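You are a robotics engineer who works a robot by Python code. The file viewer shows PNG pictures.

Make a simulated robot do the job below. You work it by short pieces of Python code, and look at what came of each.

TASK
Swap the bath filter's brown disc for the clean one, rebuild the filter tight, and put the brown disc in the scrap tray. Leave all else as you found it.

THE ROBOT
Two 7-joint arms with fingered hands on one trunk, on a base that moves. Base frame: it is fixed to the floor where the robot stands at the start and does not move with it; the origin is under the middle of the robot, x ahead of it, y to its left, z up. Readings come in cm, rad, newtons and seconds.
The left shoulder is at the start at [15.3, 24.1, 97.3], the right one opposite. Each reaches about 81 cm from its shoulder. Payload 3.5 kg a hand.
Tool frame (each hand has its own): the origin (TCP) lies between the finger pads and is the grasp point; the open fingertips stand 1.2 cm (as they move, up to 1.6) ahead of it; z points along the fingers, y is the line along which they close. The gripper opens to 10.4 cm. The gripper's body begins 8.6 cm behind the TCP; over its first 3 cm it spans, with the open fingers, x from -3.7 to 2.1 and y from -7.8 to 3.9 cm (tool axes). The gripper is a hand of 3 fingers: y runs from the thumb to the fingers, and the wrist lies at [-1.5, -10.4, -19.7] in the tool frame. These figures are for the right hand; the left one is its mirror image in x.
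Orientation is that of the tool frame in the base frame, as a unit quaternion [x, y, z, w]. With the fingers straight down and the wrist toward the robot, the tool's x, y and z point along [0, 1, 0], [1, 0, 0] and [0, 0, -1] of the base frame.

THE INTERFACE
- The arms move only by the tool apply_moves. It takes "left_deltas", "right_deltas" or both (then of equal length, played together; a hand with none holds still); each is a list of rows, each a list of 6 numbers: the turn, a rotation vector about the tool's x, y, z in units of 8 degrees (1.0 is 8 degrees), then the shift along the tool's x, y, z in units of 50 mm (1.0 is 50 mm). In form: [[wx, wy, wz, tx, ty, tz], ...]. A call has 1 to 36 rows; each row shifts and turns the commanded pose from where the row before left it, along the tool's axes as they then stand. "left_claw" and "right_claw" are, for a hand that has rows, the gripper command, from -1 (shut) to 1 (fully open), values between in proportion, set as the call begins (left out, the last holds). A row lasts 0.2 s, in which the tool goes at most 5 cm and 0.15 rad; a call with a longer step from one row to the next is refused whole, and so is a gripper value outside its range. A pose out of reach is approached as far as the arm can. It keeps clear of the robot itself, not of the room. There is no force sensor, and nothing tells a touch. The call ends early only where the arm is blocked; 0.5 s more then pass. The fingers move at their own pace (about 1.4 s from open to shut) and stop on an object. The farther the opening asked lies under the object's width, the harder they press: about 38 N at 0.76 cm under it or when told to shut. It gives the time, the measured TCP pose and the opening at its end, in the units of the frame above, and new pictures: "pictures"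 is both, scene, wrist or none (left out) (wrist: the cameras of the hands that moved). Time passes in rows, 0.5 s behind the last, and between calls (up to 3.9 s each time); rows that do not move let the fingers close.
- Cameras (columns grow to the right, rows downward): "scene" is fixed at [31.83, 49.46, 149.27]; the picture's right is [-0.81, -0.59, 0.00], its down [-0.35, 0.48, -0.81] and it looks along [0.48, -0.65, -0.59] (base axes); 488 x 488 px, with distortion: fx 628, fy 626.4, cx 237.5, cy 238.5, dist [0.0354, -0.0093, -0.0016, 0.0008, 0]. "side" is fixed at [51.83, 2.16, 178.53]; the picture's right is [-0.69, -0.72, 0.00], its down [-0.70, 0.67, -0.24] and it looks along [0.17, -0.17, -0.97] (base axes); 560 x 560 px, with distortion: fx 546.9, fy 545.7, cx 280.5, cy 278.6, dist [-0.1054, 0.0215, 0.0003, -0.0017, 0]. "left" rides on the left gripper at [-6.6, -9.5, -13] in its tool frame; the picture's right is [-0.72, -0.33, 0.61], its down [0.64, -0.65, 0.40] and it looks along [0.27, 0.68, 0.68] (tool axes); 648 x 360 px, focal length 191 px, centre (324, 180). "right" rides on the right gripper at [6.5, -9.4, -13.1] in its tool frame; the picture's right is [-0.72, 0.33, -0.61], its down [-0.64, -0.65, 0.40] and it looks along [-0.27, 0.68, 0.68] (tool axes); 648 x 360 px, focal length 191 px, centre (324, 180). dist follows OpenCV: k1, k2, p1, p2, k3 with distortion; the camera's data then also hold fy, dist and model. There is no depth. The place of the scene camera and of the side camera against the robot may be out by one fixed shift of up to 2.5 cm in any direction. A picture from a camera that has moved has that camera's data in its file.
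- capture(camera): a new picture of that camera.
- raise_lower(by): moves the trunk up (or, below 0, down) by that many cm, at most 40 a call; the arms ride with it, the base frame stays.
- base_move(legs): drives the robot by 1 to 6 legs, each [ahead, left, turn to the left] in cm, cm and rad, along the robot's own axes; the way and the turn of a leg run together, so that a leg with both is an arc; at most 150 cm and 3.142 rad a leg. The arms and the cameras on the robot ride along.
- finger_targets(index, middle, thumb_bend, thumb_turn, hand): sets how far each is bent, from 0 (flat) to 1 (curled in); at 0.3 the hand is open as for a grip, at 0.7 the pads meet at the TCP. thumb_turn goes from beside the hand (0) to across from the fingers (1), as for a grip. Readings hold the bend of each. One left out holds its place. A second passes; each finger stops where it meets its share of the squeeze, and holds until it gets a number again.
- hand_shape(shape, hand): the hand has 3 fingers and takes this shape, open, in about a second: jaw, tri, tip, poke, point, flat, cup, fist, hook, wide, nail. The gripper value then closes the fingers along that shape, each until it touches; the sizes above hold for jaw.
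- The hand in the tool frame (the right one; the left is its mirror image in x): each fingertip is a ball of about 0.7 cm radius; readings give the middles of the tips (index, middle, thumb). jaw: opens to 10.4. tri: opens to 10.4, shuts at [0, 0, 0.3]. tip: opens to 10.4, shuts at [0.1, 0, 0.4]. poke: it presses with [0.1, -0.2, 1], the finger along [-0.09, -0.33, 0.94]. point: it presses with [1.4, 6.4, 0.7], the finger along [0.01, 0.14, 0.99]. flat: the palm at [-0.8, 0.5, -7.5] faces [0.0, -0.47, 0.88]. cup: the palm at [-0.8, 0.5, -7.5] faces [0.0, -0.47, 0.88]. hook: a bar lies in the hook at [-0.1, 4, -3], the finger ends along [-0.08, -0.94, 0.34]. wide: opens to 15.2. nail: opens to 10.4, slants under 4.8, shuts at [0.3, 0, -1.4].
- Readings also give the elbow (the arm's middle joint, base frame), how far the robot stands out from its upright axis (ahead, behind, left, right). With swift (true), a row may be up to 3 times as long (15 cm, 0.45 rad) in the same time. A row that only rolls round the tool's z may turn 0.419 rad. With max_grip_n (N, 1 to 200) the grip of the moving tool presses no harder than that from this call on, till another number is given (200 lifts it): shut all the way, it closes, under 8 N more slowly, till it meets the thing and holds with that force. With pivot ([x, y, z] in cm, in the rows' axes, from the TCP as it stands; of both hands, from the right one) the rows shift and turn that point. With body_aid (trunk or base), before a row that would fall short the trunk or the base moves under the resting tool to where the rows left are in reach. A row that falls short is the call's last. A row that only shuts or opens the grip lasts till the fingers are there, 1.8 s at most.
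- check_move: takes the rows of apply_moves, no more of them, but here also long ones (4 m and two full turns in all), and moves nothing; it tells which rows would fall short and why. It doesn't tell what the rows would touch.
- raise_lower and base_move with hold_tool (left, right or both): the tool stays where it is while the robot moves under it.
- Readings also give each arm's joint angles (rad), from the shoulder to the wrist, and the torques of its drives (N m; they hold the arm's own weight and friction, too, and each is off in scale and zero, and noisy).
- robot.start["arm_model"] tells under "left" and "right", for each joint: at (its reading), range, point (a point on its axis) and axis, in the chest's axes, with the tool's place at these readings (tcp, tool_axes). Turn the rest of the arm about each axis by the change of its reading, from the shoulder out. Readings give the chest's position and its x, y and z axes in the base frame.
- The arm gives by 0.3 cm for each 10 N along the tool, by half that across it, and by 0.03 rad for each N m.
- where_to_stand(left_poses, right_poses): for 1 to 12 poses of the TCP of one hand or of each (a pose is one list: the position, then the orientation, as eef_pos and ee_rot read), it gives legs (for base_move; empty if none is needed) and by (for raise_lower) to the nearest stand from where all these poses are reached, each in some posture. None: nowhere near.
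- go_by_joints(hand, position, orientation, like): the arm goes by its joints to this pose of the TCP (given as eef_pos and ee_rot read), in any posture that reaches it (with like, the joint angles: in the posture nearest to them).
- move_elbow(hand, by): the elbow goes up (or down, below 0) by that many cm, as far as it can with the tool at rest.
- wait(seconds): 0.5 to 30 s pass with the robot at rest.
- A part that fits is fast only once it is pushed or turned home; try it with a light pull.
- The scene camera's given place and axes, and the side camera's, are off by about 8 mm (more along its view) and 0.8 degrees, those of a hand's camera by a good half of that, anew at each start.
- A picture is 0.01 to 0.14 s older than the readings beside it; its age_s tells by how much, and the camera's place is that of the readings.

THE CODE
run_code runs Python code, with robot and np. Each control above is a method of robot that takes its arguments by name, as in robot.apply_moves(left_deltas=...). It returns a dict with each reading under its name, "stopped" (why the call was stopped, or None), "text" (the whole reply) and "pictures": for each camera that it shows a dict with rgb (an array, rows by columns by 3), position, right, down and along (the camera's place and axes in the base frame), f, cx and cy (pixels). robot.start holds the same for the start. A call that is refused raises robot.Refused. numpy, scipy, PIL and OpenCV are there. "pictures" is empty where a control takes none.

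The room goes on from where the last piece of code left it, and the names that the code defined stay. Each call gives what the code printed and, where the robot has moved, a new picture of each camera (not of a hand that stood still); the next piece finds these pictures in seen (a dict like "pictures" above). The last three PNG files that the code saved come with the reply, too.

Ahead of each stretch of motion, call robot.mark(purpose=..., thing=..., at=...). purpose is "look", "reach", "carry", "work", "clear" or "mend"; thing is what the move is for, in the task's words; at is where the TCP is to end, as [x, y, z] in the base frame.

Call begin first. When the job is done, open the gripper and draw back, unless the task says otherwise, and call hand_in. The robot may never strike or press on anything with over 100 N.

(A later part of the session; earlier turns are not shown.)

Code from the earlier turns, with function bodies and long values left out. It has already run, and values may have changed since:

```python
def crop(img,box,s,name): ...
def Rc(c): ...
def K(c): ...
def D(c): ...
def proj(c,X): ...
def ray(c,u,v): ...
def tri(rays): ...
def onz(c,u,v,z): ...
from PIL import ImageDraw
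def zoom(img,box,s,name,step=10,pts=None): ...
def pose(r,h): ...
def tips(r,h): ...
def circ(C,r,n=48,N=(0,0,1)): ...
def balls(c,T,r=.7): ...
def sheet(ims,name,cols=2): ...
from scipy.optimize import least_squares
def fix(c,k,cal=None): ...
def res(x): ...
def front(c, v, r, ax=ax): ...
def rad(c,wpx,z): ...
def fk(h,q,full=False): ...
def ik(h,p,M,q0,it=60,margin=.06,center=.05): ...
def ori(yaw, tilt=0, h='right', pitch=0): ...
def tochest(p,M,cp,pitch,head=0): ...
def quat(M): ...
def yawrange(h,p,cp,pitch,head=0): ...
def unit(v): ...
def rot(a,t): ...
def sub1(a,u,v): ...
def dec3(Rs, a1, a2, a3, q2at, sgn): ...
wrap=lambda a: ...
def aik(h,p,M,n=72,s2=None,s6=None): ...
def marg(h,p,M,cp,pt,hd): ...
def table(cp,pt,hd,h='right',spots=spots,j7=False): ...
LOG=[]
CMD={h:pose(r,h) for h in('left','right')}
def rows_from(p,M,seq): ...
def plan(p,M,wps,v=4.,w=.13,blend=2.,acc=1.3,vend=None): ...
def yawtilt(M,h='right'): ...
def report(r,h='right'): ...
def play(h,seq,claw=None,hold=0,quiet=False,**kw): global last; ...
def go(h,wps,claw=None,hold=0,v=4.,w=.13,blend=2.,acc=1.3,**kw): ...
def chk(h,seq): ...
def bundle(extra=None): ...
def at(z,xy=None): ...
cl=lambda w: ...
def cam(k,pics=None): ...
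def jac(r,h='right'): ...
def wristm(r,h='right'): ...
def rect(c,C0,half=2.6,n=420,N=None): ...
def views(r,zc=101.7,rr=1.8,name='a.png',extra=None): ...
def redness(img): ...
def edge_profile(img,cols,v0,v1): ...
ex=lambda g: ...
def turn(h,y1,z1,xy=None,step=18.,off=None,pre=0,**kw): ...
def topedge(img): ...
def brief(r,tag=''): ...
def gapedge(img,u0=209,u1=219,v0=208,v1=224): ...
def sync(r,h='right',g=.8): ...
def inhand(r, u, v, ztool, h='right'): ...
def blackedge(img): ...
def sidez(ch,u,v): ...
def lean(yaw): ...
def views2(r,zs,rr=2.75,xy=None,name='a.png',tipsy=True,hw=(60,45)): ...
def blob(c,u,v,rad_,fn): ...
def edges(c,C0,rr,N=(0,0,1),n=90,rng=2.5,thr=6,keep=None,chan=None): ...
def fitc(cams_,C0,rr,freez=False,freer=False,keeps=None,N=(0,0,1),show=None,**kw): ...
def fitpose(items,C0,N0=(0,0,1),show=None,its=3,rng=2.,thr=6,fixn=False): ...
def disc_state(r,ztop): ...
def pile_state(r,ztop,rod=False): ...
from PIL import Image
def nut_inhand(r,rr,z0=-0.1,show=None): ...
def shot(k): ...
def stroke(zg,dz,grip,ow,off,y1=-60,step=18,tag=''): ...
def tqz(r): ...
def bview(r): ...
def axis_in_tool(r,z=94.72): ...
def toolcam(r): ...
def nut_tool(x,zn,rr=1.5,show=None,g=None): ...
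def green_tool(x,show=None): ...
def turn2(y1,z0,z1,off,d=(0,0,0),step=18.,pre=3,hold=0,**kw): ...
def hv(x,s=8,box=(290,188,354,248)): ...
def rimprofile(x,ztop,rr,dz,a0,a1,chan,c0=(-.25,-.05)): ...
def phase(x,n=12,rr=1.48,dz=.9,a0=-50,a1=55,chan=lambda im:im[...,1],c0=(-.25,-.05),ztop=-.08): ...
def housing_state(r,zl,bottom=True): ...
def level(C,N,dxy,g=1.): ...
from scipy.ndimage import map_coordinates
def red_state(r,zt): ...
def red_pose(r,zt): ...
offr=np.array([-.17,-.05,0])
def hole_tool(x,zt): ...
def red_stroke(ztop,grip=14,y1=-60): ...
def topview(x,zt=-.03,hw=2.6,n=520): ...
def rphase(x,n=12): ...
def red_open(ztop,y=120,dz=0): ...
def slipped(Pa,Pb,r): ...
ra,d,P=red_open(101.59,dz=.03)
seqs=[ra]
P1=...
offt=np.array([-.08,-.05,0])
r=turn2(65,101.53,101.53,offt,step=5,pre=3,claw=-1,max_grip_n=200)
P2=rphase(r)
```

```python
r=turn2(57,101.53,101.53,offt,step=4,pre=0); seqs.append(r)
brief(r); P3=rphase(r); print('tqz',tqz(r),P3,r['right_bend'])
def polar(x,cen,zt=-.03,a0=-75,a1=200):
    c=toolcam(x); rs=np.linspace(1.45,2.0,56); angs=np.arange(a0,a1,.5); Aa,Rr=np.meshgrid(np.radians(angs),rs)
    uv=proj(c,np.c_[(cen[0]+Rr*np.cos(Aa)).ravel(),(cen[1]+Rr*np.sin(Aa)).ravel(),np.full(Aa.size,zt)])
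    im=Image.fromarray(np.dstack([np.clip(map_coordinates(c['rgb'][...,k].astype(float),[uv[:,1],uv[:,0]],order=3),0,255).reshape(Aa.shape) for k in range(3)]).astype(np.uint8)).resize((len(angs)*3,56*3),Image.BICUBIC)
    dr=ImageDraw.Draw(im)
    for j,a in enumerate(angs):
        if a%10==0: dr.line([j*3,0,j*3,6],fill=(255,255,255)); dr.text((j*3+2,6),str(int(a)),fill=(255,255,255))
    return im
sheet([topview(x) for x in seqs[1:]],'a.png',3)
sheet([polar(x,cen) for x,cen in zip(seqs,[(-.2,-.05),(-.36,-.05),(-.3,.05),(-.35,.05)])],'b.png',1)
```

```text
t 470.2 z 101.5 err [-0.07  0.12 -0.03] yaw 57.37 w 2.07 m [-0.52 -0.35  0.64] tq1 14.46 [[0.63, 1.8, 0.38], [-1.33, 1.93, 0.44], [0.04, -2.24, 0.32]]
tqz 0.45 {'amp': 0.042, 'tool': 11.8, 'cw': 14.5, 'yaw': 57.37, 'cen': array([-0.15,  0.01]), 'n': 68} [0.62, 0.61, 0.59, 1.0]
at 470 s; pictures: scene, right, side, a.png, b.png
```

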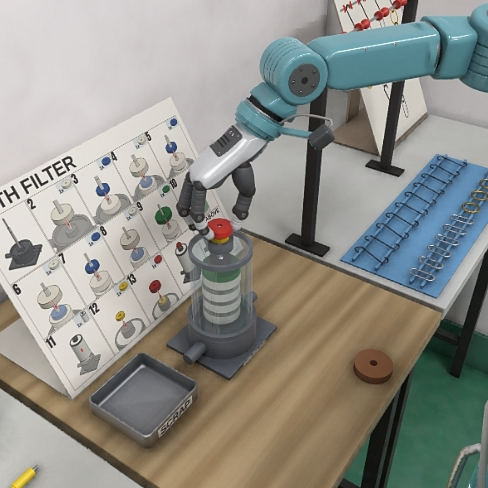

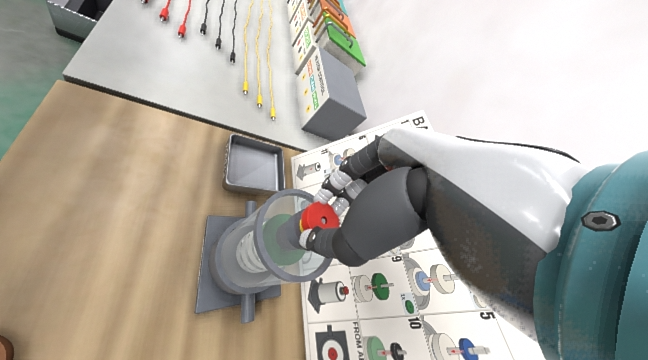

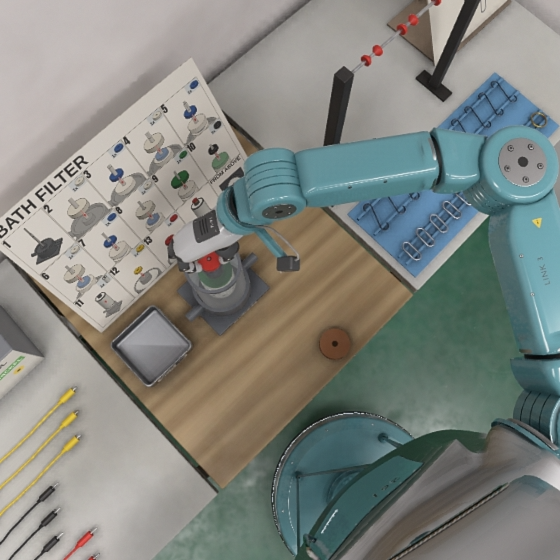

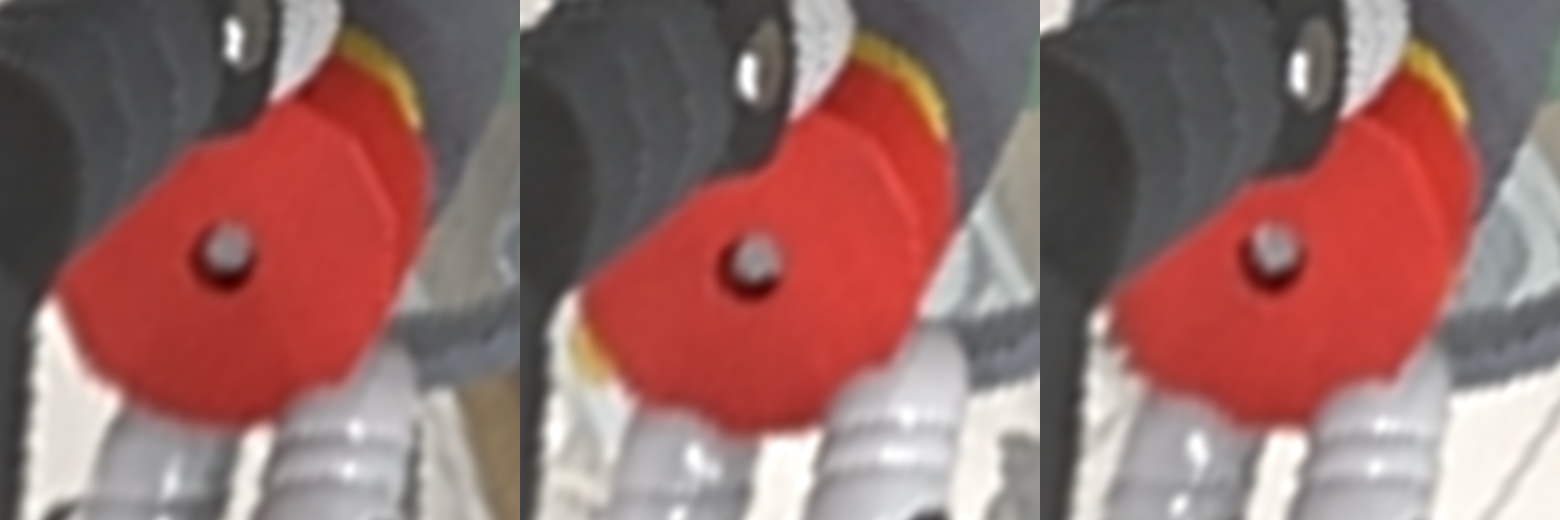

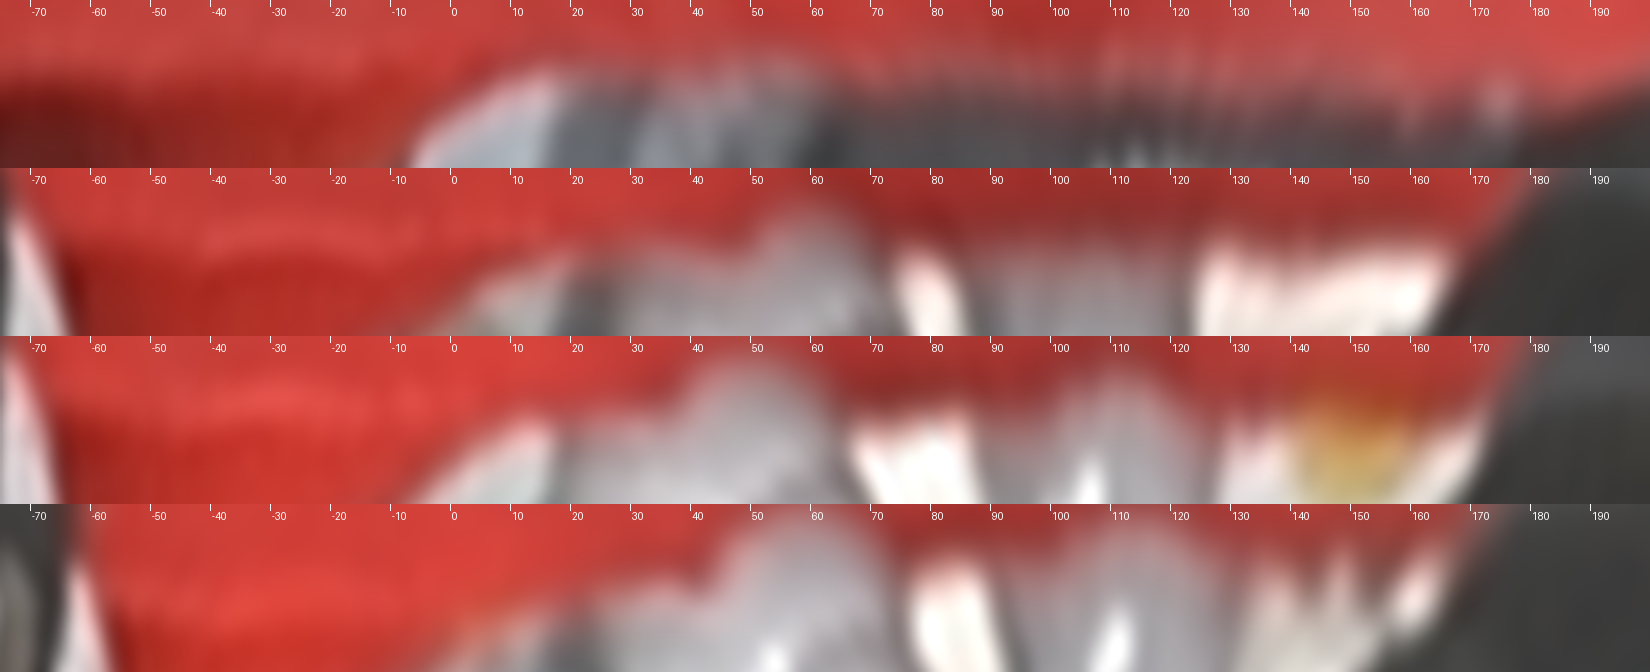

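```python
for y1 in (48,39,30,21):
    r=turn2(y1,101.53,101.53,offt,step=5,pre=0); seqs.append(r)
    brief(r); Pn=rphase(r); print('tqz',tqz(r),Pn,r['right_bend'])
    tp=np.array(r['right_fingertips'])
    if tp[2,0]<-.35 or tp[0,0]>.95 or tp[2,0]>.4 or r['stopped']: break
sheet([topview(x) for x in seqs[3:]],'a.png',3)
```

```text
t 471.3 z 101.5 err [-0.06  0.14 -0.03] yaw 48.67 w 2.07 m [-0.34 -0.82  0.83] tq1 13.96 [[0.63, 1.8, 0.38], [-1.28, 2.0, 0.39], [-0.02, -2.19, 0.22]]
tqz 0.4 {'amp': 0.053, 'tool': 14.5, 'cw': 25.8, 'yaw': 48.67, 'cen': array([-0.2 ,  0.03]), 'n': 57} [0.62, 0.61, 0.59, 1.0]
 t 472.2 z 101.65 err [-0.22  0.12  0.12] yaw 39.84 w 2.03 m [-0.7  -1.09  1.2 ] tq1 14.37 [[0.63, 1.8, 0.38], [-1.28, 2.0, 0.39], [-0.2, -2.22, 0.41]]
tqz 0.62 {'amp': 0.086, 'tool': 6.8, 'cw': 27.0, 'yaw': 39.84, 'cen': array([-0.09,  0.  ]), 'n': 58} [0.62, 0.6, 0.59, 1.0]
 t 473.3 z 101.61 err [-0.11  0.23  0.08] yaw 30.76 w 2.06 m [-0.94 -1.22  1.32] tq1 13.56 [[0.71, 1.62, 0.42], [-1.16, 1.99, 0.43], [-0.29, -2.22, 0.31]]
tqz 0.67 {'amp': 0.089, 'tool': 29.5, 'cw': 28.7, 'yaw': 30.76, 'cen': array([-0.05, -0.39]), 'n': 47} [0.62, 0.6, 0.59, 1.0]
 t 474.4 z 101.52 err [-0.26  0.27 -0.01] yaw 22.17 w 2.05 m [-0.13 -0.83  1.  ] tq1 13.49 [[0.75, 1.78, 0.4], [-1.16, 2.17, 0.4], [-0.2, -2.19, 0.31]]
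tqz 0.56 {'amp': 0.022, 'tool': 2.6, 'cw': 10.4, 'yaw': 22.17, 'cen': array([-0.08, -0.3 ]), 'n': 67} [0.62, 0.6, 0.59, 1.0]
at 474 s; pictures: scene, right, side, a.png
```

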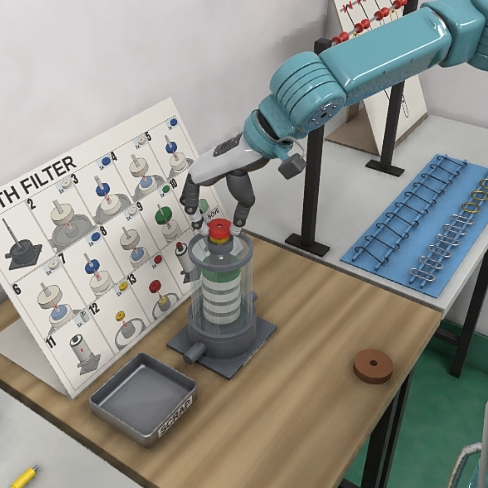

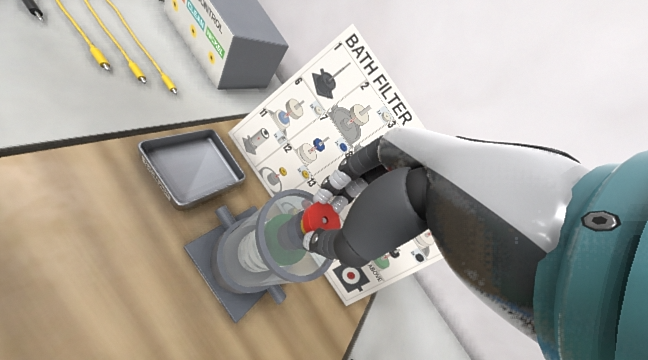

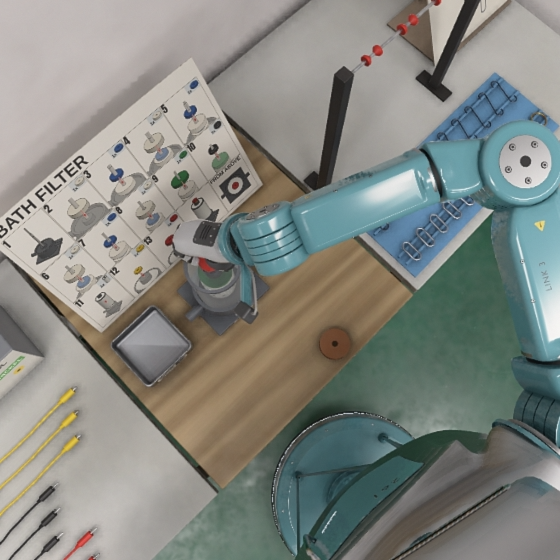

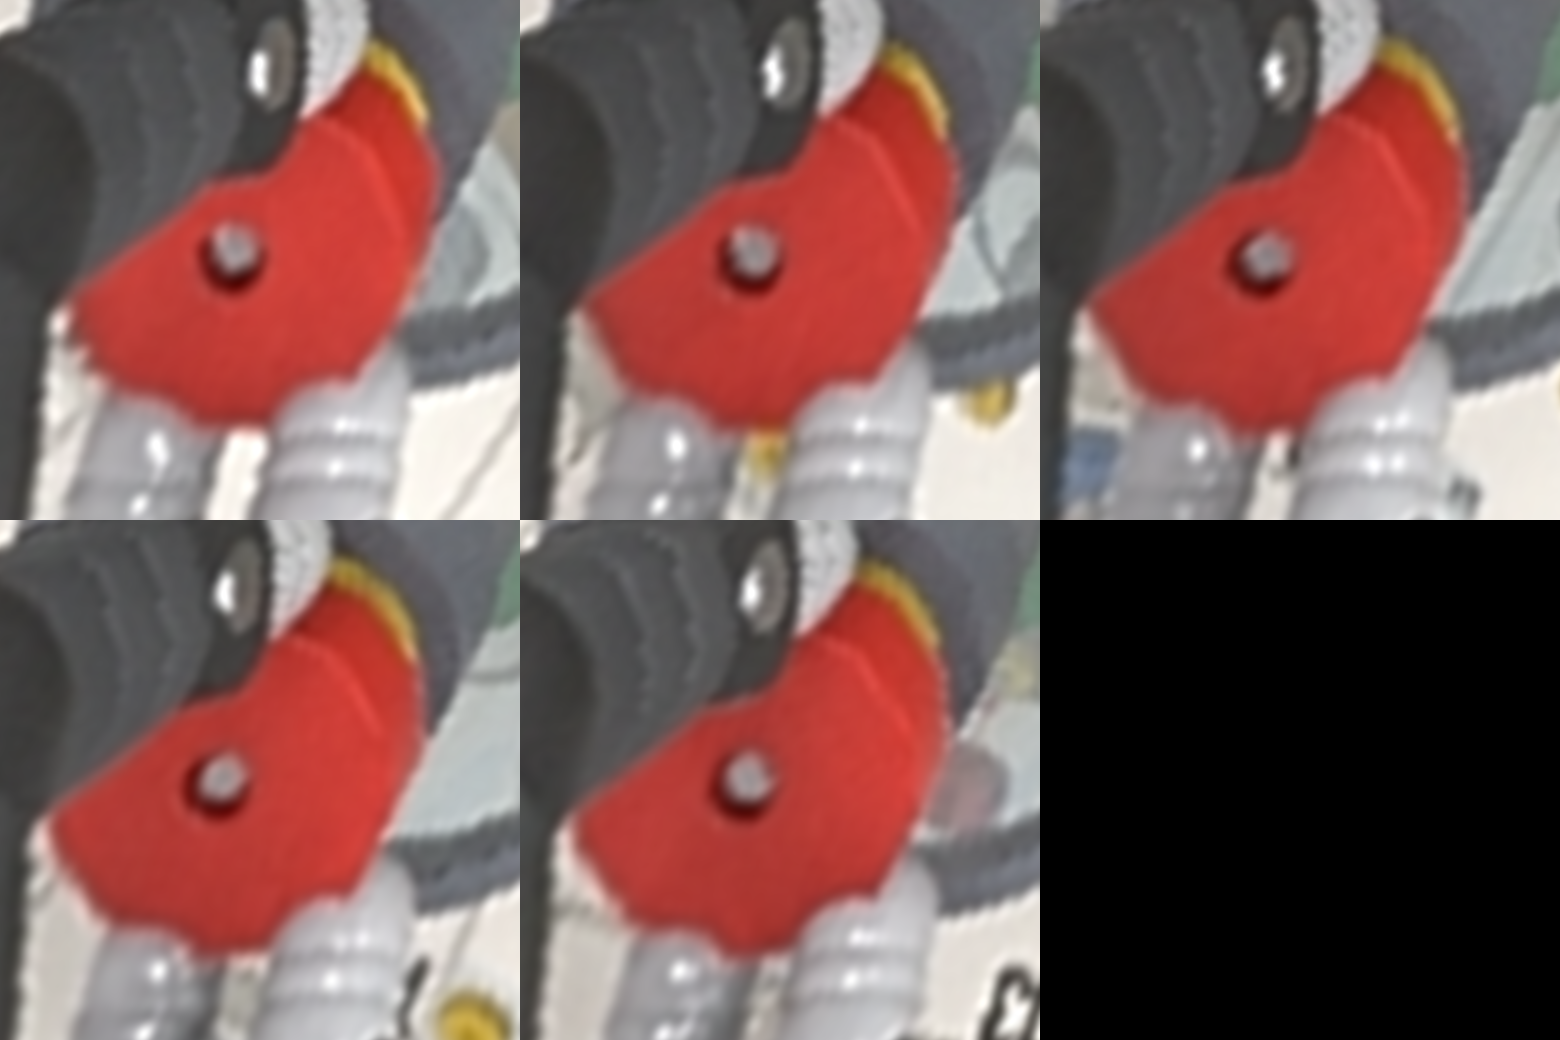

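```python
print('black initial',phase(LOG[34][2]))
for i in (36,38,40,42,44,46,48): print(' black after loosening',i,phase(LOG[i][2]))
print('red initial',rphase(LOG[1][2]))
sheet([topview(LOG[1][2]),topview(LOG[2][2]),topview(LOG[3][2]),topview(LOG[34][2],zt=-.02),topview([x for h,c,x in LOG if abs(x['clock']-358.6)<.05][0],zt=-.05)],'a.png',3)
def at_t(t): return [x for h,c,x in LOG if abs(x['clock']-t)<.051][0]
def wrench(x,base):
    J,M,axs=jac(x,'right'); dT=np.array(x['right_joint torques'])-np.array(base['right_joint torques']); return dT
for t in (338.1,339.5,349.5,351.1,352.4,353.7,358.6,360.7,447.9,456.4,458.2,467.8,469.4,470.2,471.3,472.2,473.3,474.4):
    x=at_t(t); print(t,round(yawtilt(pose(x,'right')[1])[0]),np.round(yawtilt(pose(x,'right')[1])[1:],2),x['right_joint angles'],x['right_joint torques'],tqz(x))
```

```text
black initial {'amp': 0.037, 'tool': 2.9, 'cw': 3.0, 'yaw': -60.09, 'cen': array([0.03, 0.02]), 'n': 59}
 black after loosening 36 {'amp': 0.035, 'tool': 28.0, 'cw': 28.0, 'yaw': -59.98, 'cen': array([0.02, 0.07]), 'n': 57}
 black after loosening 38 {'amp': 0.012, 'tool': 24.2, 'cw': 24.7, 'yaw': -60.45, 'cen': array([0.14, 0.11]), 'n': 54}
 black after loosening 40 {'amp': 0.053, 'tool': 11.8, 'cw': 11.9, 'yaw': -60.09, 'cen': array([-0.31, -0.37]), 'n': 38}
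 black after loosening 42 {'amp': 0.101, 'tool': 5.9, 'cw': 6.2, 'yaw': -60.34, 'cen': array([-0.3, -0.4]), 'n': 36}
 black after loosening 44 {'amp': 0.027, 'tool': 29.6, 'cw': 30.0, 'yaw': -60.34, 'cen': array([ 0.13, -0.  ]), 'n': 60}
 black after loosening 46 {'amp': 0.027, 'tool': 20.9, 'cw': 21.3, 'yaw': -60.34, 'cen': array([-0.02,  0.66]), 'n': 61}
 black after loosening 48 {'amp': 0.032, 'tool': 21.4, 'cw': 21.4, 'yaw': -59.98, 'cen': array([-0.06,  0.57]), 'n': 28}
red initial {'amp': 0.03, 'tool': 28.3, 'cw': 28.0, 'yaw': -59.73, 'cen': array([0.09, 0.15]), 'n': 71}
338.1 75 [0.24 0.08] [1.712, 0.599, -1.581, 1.48, 1.866, -0.97, -0.518] [15.38, 1.0, 6.69, 0.35, -0.08, 0.51, 0.09] 0.17
339.5 30 [0.21 0.14] [1.866, 0.616, -1.787, 1.799, 1.182, -0.923, 0.84] [14.16, 0.32, 7.52, -0.08, -0.54, 0.59, 0.08] 0.1
349.5 85 [-0.1   0.35] [1.658, 0.56, -1.494, 1.384, 1.936, -1.096, -0.761] [14.98, -0.12, 7.39, 0.43, 0.48, 0.75, 0.03] 0.06
351.1 50 [0.12 0.32] [1.813, 0.649, -1.717, 1.705, 1.477, -0.829, 0.243] [13.75, 0.98, 6.62, -0.93, -0.63, 0.45, 0.03] 0.17
352.4 15 [0.44 0.38] [1.847, 0.571, -1.758, 1.838, 1.035, -1.105, 1.183] [13.88, 1.76, 5.89, -0.94, -0.93, -0.83, -0.08] 0.12
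353.7 -20 [0.79 0.27] [1.848, 0.38, -1.754, 1.754, 1.009, -1.517, 1.778] [13.79, 3.08, 4.91, -0.5, -0.44, -1.8, -0.07] 0.22
358.6 70 [0.1  0.56] [1.73, 0.62, -1.609, 1.531, 1.812, -0.918, -0.394] [13.57, -0.52, 6.08, 0.84, 0.14, 0.55, 0.14] 0.18
360.7 56 [0.43 0.23] [1.801, 0.646, -1.712, 1.656, 1.609, -0.82, 0.031] [15.32, 1.37, 7.61, -3.16, -1.28, 1.11, 0.0] 0.31
447.9 45 [0.24 0.27] [1.993, 0.639, -1.777, 1.719, 1.564, -0.873, 0.353] [13.44, 0.1, 5.76, -0.88, -0.29, 0.21, 0.06] 0.13
456.4 75 [0.24 0.08] [1.812, 0.592, -1.553, 1.463, 1.929, -1.061, -0.497] [13.71, -0.04, 6.63, -0.45, -0.02, 0.36, -0.02] 0.01
458.2 30 [0.13 0.45] [2.018, 0.614, -1.791, 1.794, 1.346, -0.963, 0.784] [13.02, 0.06, 5.78, -0.22, -0.2, -0.09, 0.08] 0.14
467.8 75 [0.03 0.23] [1.826, 0.599, -1.58, 1.475, 1.944, -1.042, -0.501] [15.5, 0.76, 7.12, -0.9, -0.24, 1.14, 0.2] 0.38
469.4 65 [0.21 0.42] [1.883, 0.628, -1.656, 1.566, 1.854, -0.942, -0.255] [14.8, 0.65, 6.63, -1.44, -0.57, 1.27, 0.16] 0.38
470.2 57 [0.24 0.41] [1.918, 0.641, -1.7, 1.632, 1.745, -0.895, -0.028] [14.46, 0.95, 6.41, -1.05, -0.32, 0.54, 0.3] 0.45
471.3 49 [0.27 0.39] [1.958, 0.644, -1.745, 1.698, 1.607, -0.874, 0.239] [13.96, 1.72, 5.96, -2.45, -0.81, 0.06, 0.17] 0.4
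472.2 40 [0.45 0.42] [2.011, 0.634, -1.805, 1.754, 1.484, -0.871, 0.517] [14.37, 1.5, 5.49, -2.74, -1.13, -0.18, 0.3] 0.62
473.3 31 [0.38 0.44] [2.033, 0.613, -1.826, 1.796, 1.36, -0.925, 0.778] [13.56, 2.39, 5.61, -3.18, -1.34, -0.57, 0.32] 0.67
474.4 22 [0.45 0.25] [2.056, 0.579, -1.854, 1.815, 1.283, -0.991, 0.997] [13.49, 1.59, 5.12, -2.22, -0.5, -0.99, 0.3] 0.56
at 474 s; pictures: a.png
```

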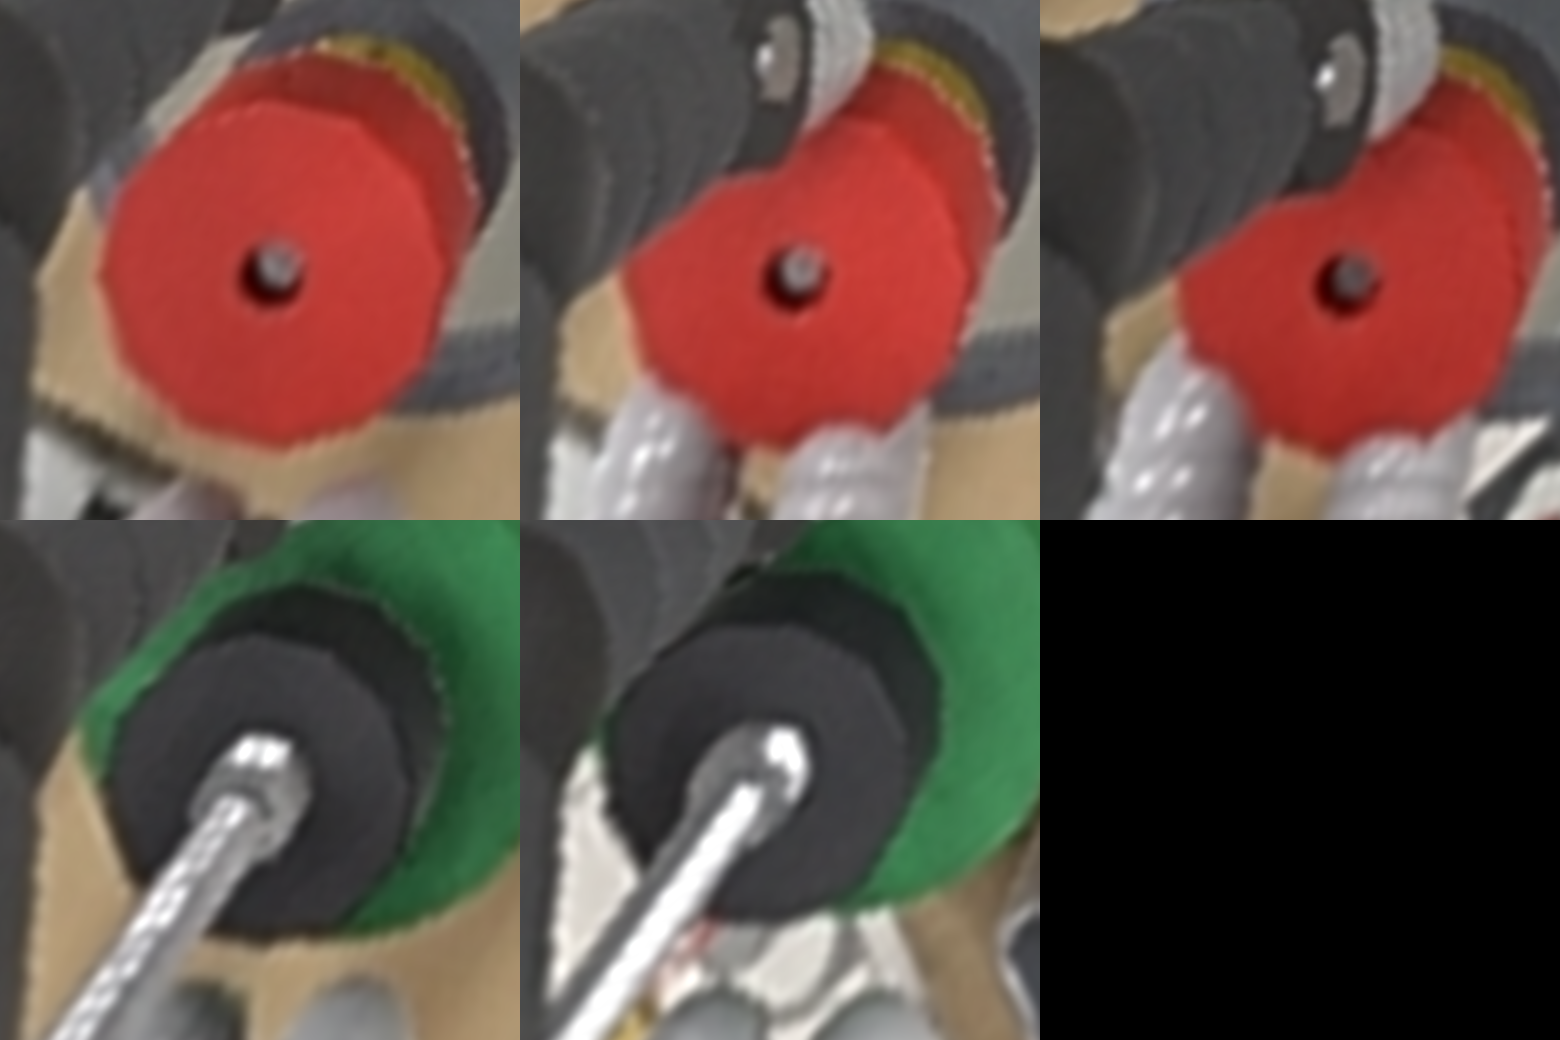

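```python
from scipy.ndimage import shift as ndshift, gaussian_filter
def scn(t): return at_t(t)['pictures']['scene']['rgb'].astype(float)
ini=[t for t in (105.2,106.5,107.9) if 'scene' in at_t(t)['pictures']]; fin=[368.7,370.7]
print(ini)
def reg(a,b,box,mask=None):
    x0,y0,x1,y1=box; a=gaussian_filter(a,(.6,.6,0)); b=gaussian_filter(b,(.6,.6,0))
    def res(x):
        bb=ndshift(b[y0-5:y1+5,x0-5:x1+5],(x[0],x[1],0),order=3)[5:-5,5:-5]*x[2]+x[3]
        d=(a[y0:y1,x0:x1]-bb); return (d[mask] if mask is not None else d).ravel()
    s=least_squares(res,[0.01,0.01,1,0],loss='soft_l1',f_scale=3,diff_step=None,x_scale=[.1,.1,.05,5]); return (-s.x[:2]).round(3),round(float(np.std(s.fun)),1)
boxes={'nut front edge':(212,264,230,272),'nut back-left':(208,249,216,257),'nut back-right':(224,249,232,256),'green front':(208,274,232,286),'rod tip (fixed)':(214,222,224,232),'base rim (fixed)':(200,328,240,342)}
for k,bx in boxes.items(): print(k,[reg(scn(a),scn(b),bx) for a in ini for b in fin],'| same state',reg(scn(fin[0]),scn(fin[1]),bx))
sheet([zoom(scn(ini[-1]).astype(np.uint8),(196,240,246,290),14,None),zoom(scn(fin[0]).astype(np.uint8),(196,240,246,290),14,None)],'a.png',2)
```

```text
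[105.2, 106.5, 107.9]
nut front edge [(array([-0.042, -0.262]), 1.6), (array([-0.038, -0.359]), 1.7), (array([-0.069, -0.211]), 1.4), (array([-0.069, -0.285]), 1.4), (array([-0.025, -0.217]), 1.3), (array([-0.026, -0.29 ]), 1.4)] | same state (array([ 0.013, -0.047]), 0.6)
nut back-left [(array([-0.038, -0.005]), 1.8), (array([-0.04 ,  0.004]), 1.6), (array([-0.016, -0.014]), 1.5), (array([-0.017, -0.007]), 1.3), (array([-0.014, -0.014]), 1.7), (array([-0.016, -0.007]), 1.5)] | same state (array([0.001, 0.004]), 0.7)
nut back-right [(array([ 0.015, -0.05 ]), 2.4), (array([ 0.015, -0.033]), 2.3), (array([ 0.012, -0.056]), 2.3), (array([ 0.01, -0.04]), 2.3), (array([ 0.004, -0.061]), 2.3), (array([ 0.002, -0.044]), 2.2)] | same state (array([-0.001,  0.018]), 0.6)
green front [(array([-0.024,  0.621]), 3.6), (array([-0.026,  0.629]), 3.6), (array([-0.058,  0.49 ]), 1.7), (array([-0.059,  0.49 ]), 1.7), (array([-0.053,  0.501]), 1.8), (array([-0.055,  0.5  ]), 1.8)] | same state (array([-0.002, -0.013]), 0.7)
rod tip (fixed) [(array([ 0.076, -0.006]), 3.3), (array([ 0.074, -0.004]), 3.5), (array([ 0.056, -0.005]), 2.3), (array([ 0.054, -0.002]), 2.4), (array([ 0.054, -0.004]), 2.4), (array([ 0.052, -0.002]), 2.5)] | same state (array([-0.002,  0.002]), 0.6)
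base rim (fixed) [(array([ 0.013, -0.334]), 24.4), (array([-0.024, -0.503]), 24.7), (array([0.098, 0.452]), 2.4), (array([0.089, 0.42 ]), 2.4), (array([0.107, 0.744]), 3.8), (array([0.115, 0.726]), 3.3)] | same state (array([-0.003,  0.007]), 2.2)
at 474 s; pictures: a.png
```

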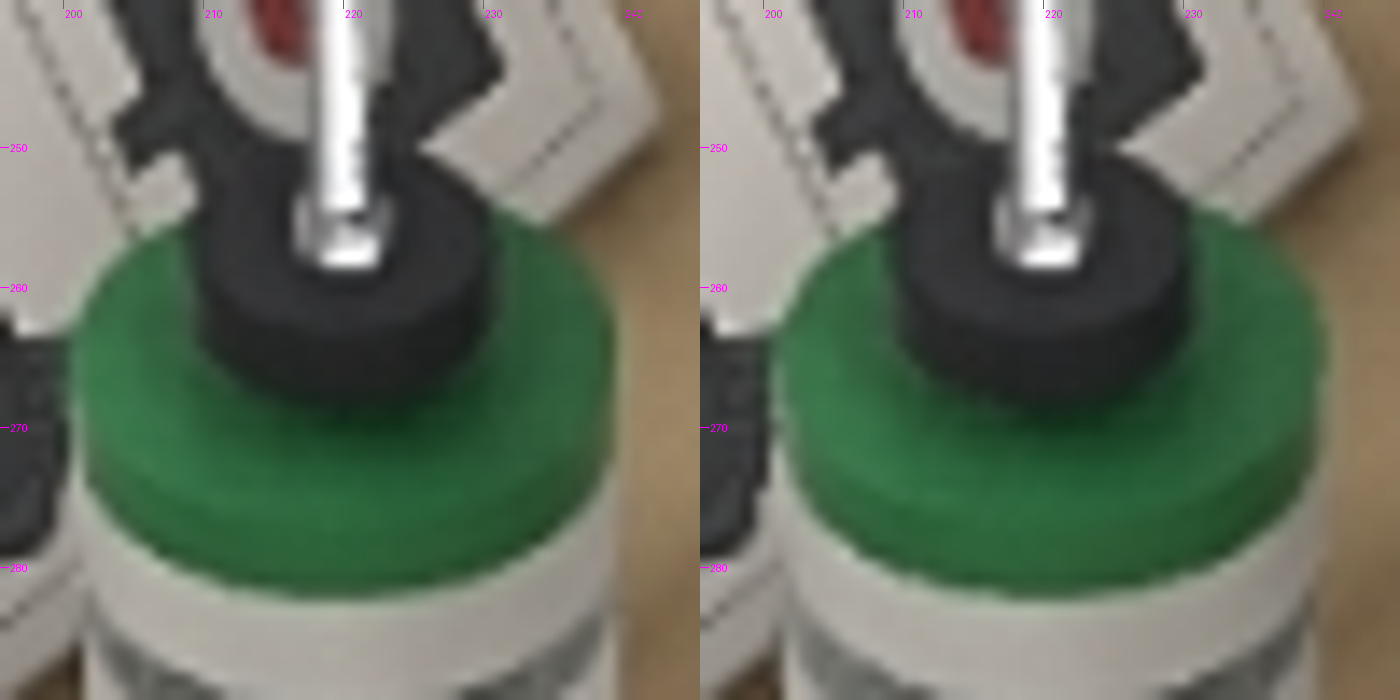

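```python
ts=[460.8,467.8,469.4,470.2,471.3,472.2,473.3,474.4]
st=robot.start['pictures']['scene']['rgb']
sheet([zoom(st,(200,212,240,248),11,None)]+[zoom(scn(t).astype(np.uint8),(200,212,240,248),11,None) for t in ts[1:]],'a.png',4)
sheet([zoom(st,(160,280,285,385),5,None),zoom(scn(460.8).astype(np.uint8),(160,280,285,385),5,None),zoom(scn(474.4).astype(np.uint8),(160,280,285,385),5,None)],'b.png',3)
for t in ts: print(t,'base corner',reg(st.astype(float),scn(t),(160,335,180,355)),'spout',reg(st.astype(float),scn(t),(182,342,206,366)),'nut back',reg(st.astype(float),scn(t),(212,214,227,222)),topedge(scn(t)))
print(topedge(st))
```

```text
460.8 base corner (array([0.089, 0.057]), 1.2) spout (array([-0.177, -0.295]), 6.0) nut back (array([1.205, 5.   ]), 42.6) 218.16
467.8 base corner (array([0.082, 0.062]), 1.1) spout (array([-0.222, -0.312]), 6.1) nut back (array([0.086, 0.166]), 5.0) 218.37
469.4 base corner (array([0.086, 0.061]), 1.2) spout (array([-0.221, -0.315]), 6.1) nut back (array([0.12 , 0.002]), 5.3) 218.43
470.2 base corner (array([0.091, 0.06 ]), 1.2) spout (array([-0.221, -0.315]), 6.1) nut back (array([ 0.111, -0.061]), 5.5) 218.39
471.3 base corner (array([0.079, 0.042]), 1.2) spout (array([-0.22 , -0.308]), 6.1) nut back (array([ 0.149, -0.018]), 4.2) 218.45
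472.2 base corner (array([0.088, 0.055]), 1.2) spout (array([-0.205, -0.307]), 6.1) nut back (array([0.14 , 0.023]), 5.3) 218.39
473.3 base corner (array([0.083, 0.055]), 1.2) spout (array([-0.216, -0.305]), 6.0) nut back (array([ 0.149, -0.019]), 5.7) 218.23
474.4 base corner (array([0.099, 0.073]), 1.2) spout (array([-0.205, -0.306]), 6.0) nut back (array([ 0.152, -0.074]), 6.1) 218.18
218.33
at 474 s; pictures: a.png, b.png
```

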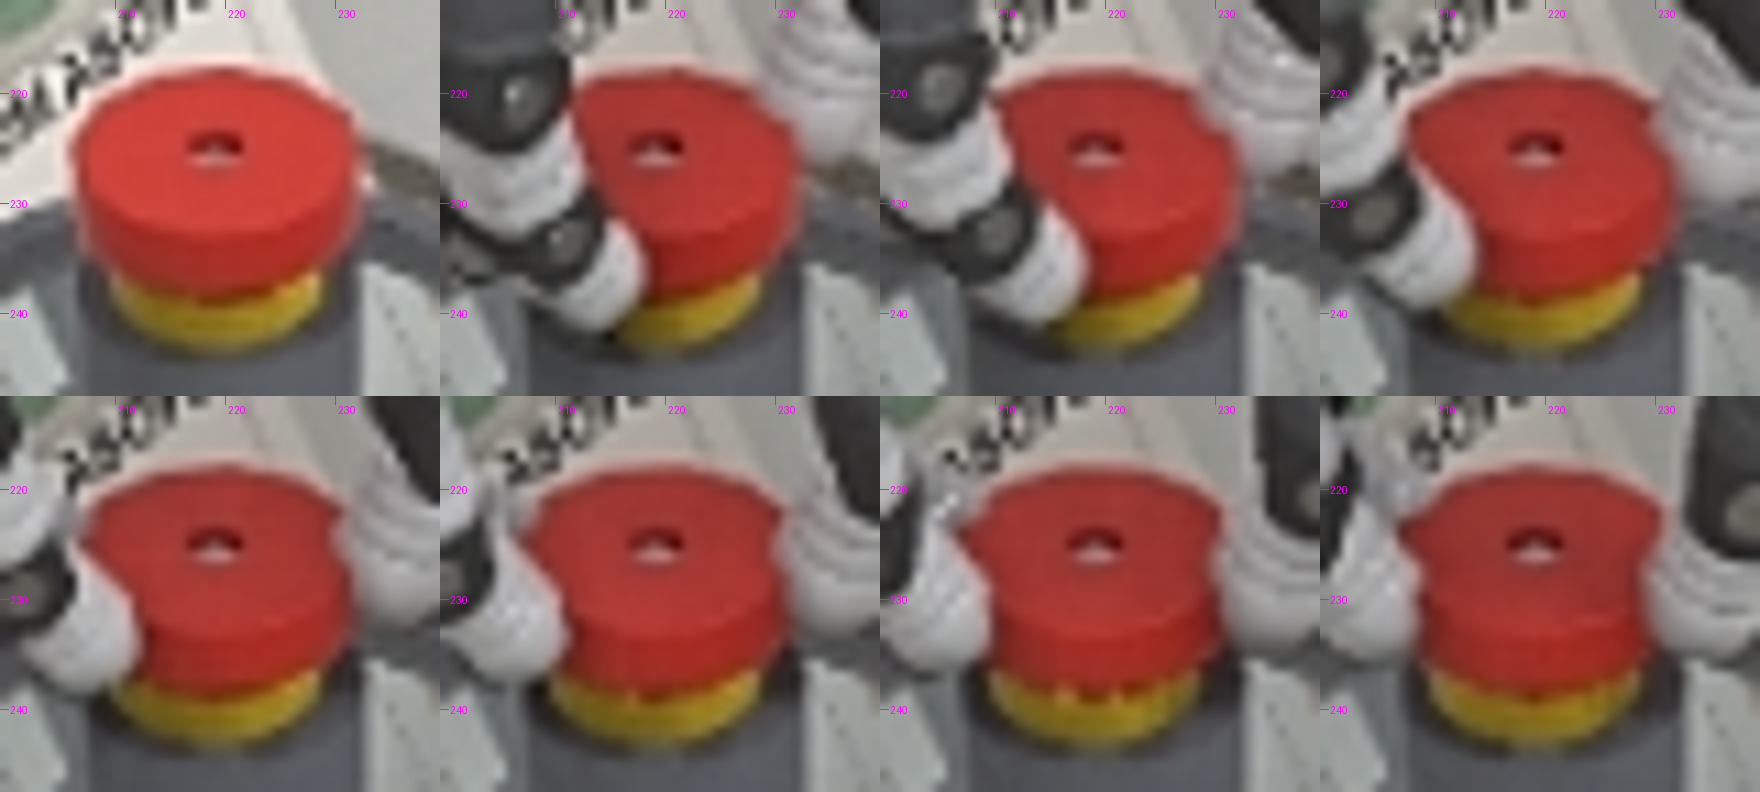

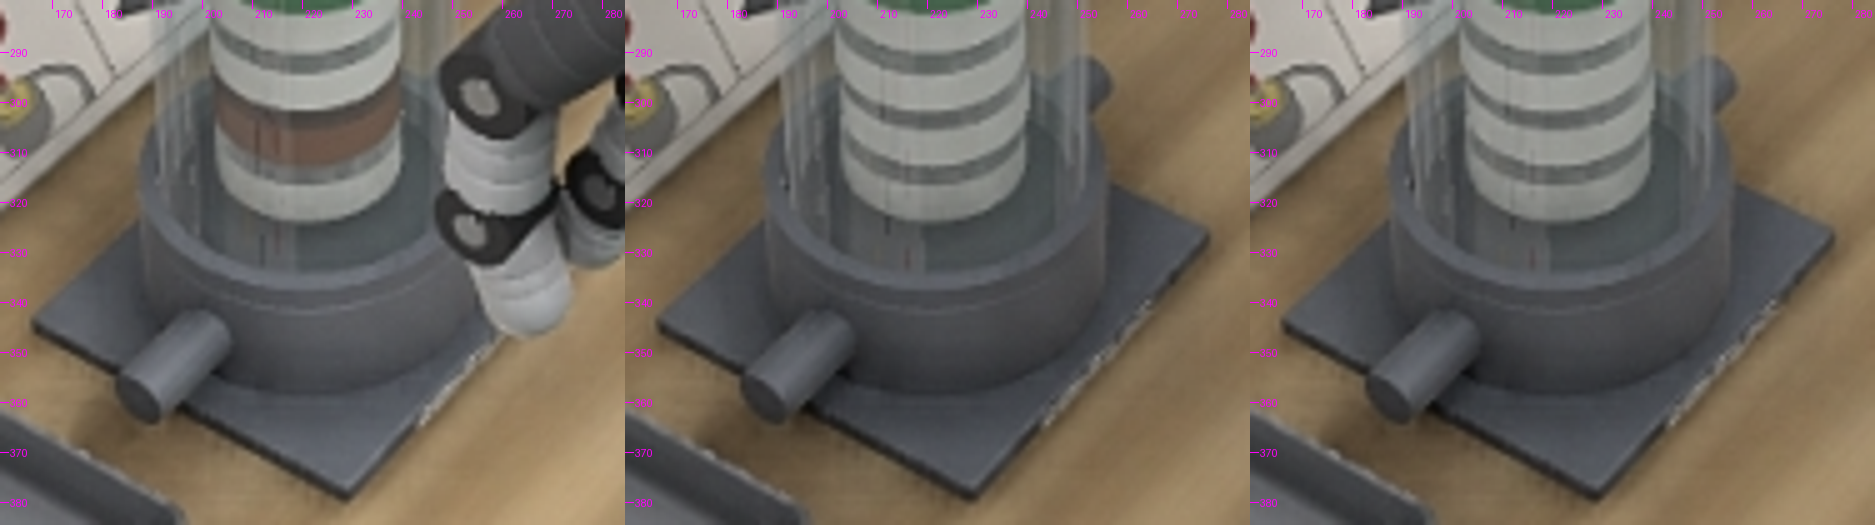

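```python
fixed={'board tri':(224,244,236,252),'board left':(198,244,208,254),'red dot':(210,230,217,248),'text':(196,212,216,228),'board tip':(234,240,248,256),'rod tip':(214,222,224,232),'post base':(284,232,330,256),'board a':(160,245,196,285),'board b':(120,190,165,240),'tray':(88,385,110,410)}
pairs=[(106.5,368.7),(107.9,368.7),(107.9,370.7),(105.2,107.9),(368.7,370.7)]
for k,bx in fixed.items(): print('%-10s'%k,[reg(scn(a),scn(b),bx)[0].tolist() for a,b in pairs])
nb={'hl bottom':(215,257,226,262),'nut right':(226,251,233,255),'nut front':(212,264,230,272),'nut top/side':(211,260,229,266)}
for k,bx in nb.items(): print('%-10s'%k,[reg(scn(a),scn(b),bx)[0].tolist() for a,b in pairs])
for t in (105.2,106.5,107.9,368.7,370.7): print(t,scn(t)[250:263,219:222,1].mean(1).round(0))
for i in (1,2,3,4,6,7,8):
    x=LOG[i][2]; print(i,yawtilt(pose(x,'right')[1])[0],x['right_fingertips'],x['right_joint torques'],wristm(x).round(2),tqz(x))
```

```text
board tri  [[0.028, -0.048], [0.021, -0.044], [0.029, -0.046], [0.003, -0.011], [0.005, 0.001]]
board left [[0.016, -0.004], [0.012, -0.006], [0.007, -0.004], [0.004, -0.009], [-0.006, 0.001]]
red dot    [[0.001, -0.006], [-0.003, -0.01], [-0.004, -0.013], [0.001, 0.007], [-0.001, -0.003]]
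text       [[0.01, -0.009], [0.012, -0.009], [0.012, -0.012], [0.004, 0.009], [0.0, -0.004]]
board tip  [[-0.039, 0.012], [-0.024, 0.02], [-0.038, 0.024], [-0.007, -0.001], [-0.01, 0.003]]
rod tip    [[0.056, -0.005], [0.054, -0.004], [0.052, -0.002], [0.02, -0.002], [-0.002, 0.002]]
post base  [[0.097, -0.183], [0.096, -0.173], [0.113, -0.18], [-0.178, 4.194], [0.001, 0.084]]
board a    [[0.006, 0.002], [0.003, 0.0], [0.002, 0.0], [0.004, 0.002], [-0.0, 0.0]]
board b    [[-0.001, 0.002], [-0.003, 0.001], [-0.003, 0.0], [-0.002, 0.005], [0.0, -0.001]]
tray       [[-0.008, -0.005], [-0.011, -0.006], [-0.011, -0.001], [-0.005, 0.006], [0.001, 0.005]]
hl bottom  [[0.008, -0.018], [0.003, -0.012], [0.001, -0.005], [-0.022, 0.002], [-0.002, 0.008]]
nut right  [[-0.066, -0.186], [-0.099, -0.23], [-0.11, -0.222], [-0.017, -0.026], [-0.01, 0.006]]
nut front  [[-0.069, -0.211], [-0.025, -0.217], [-0.026, -0.29], [0.005, -0.039], [0.013, -0.047]]
nut top/side [[0.057, 0.005], [0.035, 0.012], [0.054, 0.041], [0.057, 0.038], [0.018, 0.027]]
105.2 [212. 213. 201. 218. 216. 106. 147. 187. 238.  70.  38.  45.  46.]
106.5 [217. 224. 214. 229. 233. 118. 159. 199. 241.  73.  40.  48.  49.]
107.9 [216. 221. 215. 228. 233. 116. 157. 197. 241.  73.  41.  48.  48.]
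368.7 [218. 225. 220. 234. 237. 120. 161. 201. 244.  74.  43.  51.  51.]
370.7 [218. 225. 220. 234. 236. 120. 162. 201. 244.  74.  42.  51.  51.]
1 -59.73 [[0.57, 3.38, 0.39], [-1.08, 3.45, 0.4], [0.02, -3.39, 0.3]] [13.02, 1.04, 3.61, -2.16, -0.49, -0.3, 0.06] [-0.57  0.09  0.  ] 0.05
2 -59.73 [[0.65, 2.19, 0.35], [-1.2, 1.81, 0.4], [-0.15, -1.98, 0.22]] [14.23, 0.99, 4.55, -2.44, -0.83, -0.02, 0.16] [-0.65  0.5  -0.17] 0.09
3 -40.31 [[0.9, 2.22, 0.42], [-1.21, 1.48, 0.3], [0.37, -2.02, 0.18]] [14.89, -0.36, 7.28, -3.49, -1.53, 1.66, 0.38] [-0.61  1.99 -1.02] 0.03
4 119.8 [[0.81, 2.05, 0.34], [-1.11, 1.69, 0.22], [0.1, -2.03, 0.15]] [14.02, -2.11, 4.77, 2.83, 1.94, -2.34, 0.56] [-1.73  2.34 -1.06] 0.18
6 -59.98 [[0.73, 3.28, 0.4], [-1.11, 3.3, 0.41], [-0.03, -3.43, 0.33]] [13.22, 0.62, 3.95, -1.35, -0.58, -0.24, 0.11] [-0.59  0.21 -0.02] 0.09
7 -59.98 [[0.61, 2.05, 0.41], [-1.04, 2.12, 0.38], [0.01, -2.29, 0.24]] [14.02, 0.77, 4.79, -1.59, -0.27, -0.34, 0.01] [-0.42 -0.07  0.06] 0.03
8 120.02 [[0.59, 1.92, 0.39], [-1.04, 2.12, 0.38], [0.01, -2.29, 0.24]] [18.14, -1.01, 6.63, 1.3, 1.7, -0.56, 0.21] [-1.64  0.71 -0.27] 0.1
at 474 s; pictures: none, as the robot has not moved
```

```python
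for k in ('scene','side'): r['pictures'].update(robot.capture(camera=k)['pictures'])
cn,cs=cam('scene',r['pictures']),cam('side',r['pictures']); ims=[]
X=np.array([54.75,-12.5,81.6]); un,vn=proj(cn,X)[0]; us,vs=proj(cs,X)[0]
BD=fitc([cn,cs],X,2.78,freez=True,keeps=[lambda u,v:v<vn,lambda u,v:v<vs+3],show=ims); print(BD, fitc([cn,cs],X,.53,freez=True))
sheet(ims,'a.png',2)
def rect(x0,x1,y0,y1,z,n=20):
    t=np.linspace(0,1,n); return np.vstack([np.c_[x0+(x1-x0)*t,np.full(n,y),np.full(n,z)] for y in (y0,y1)]+[np.c_[np.full(n,x),y0+(y1-y0)*t,np.full(n,z)] for x in (x0,x1)])
P=rect(71.6,81.8,6.4,16.8,82.7)
sheet([zoom(cn['rgb'],(82,345,205,455),7.5,None,pts=proj(cn,P)),zoom(cs['rgb'],(105,298,198,393),9,None,pts=proj(cs,P))],'b.png',2)
```

```text
(array([ 54.894, -13.047,  80.865]), 2.78, 60, 81) (array([ 54.654, -12.371,  81.593]), 0.53, 180, 180)
at 474 s; pictures: a.png, b.png
```

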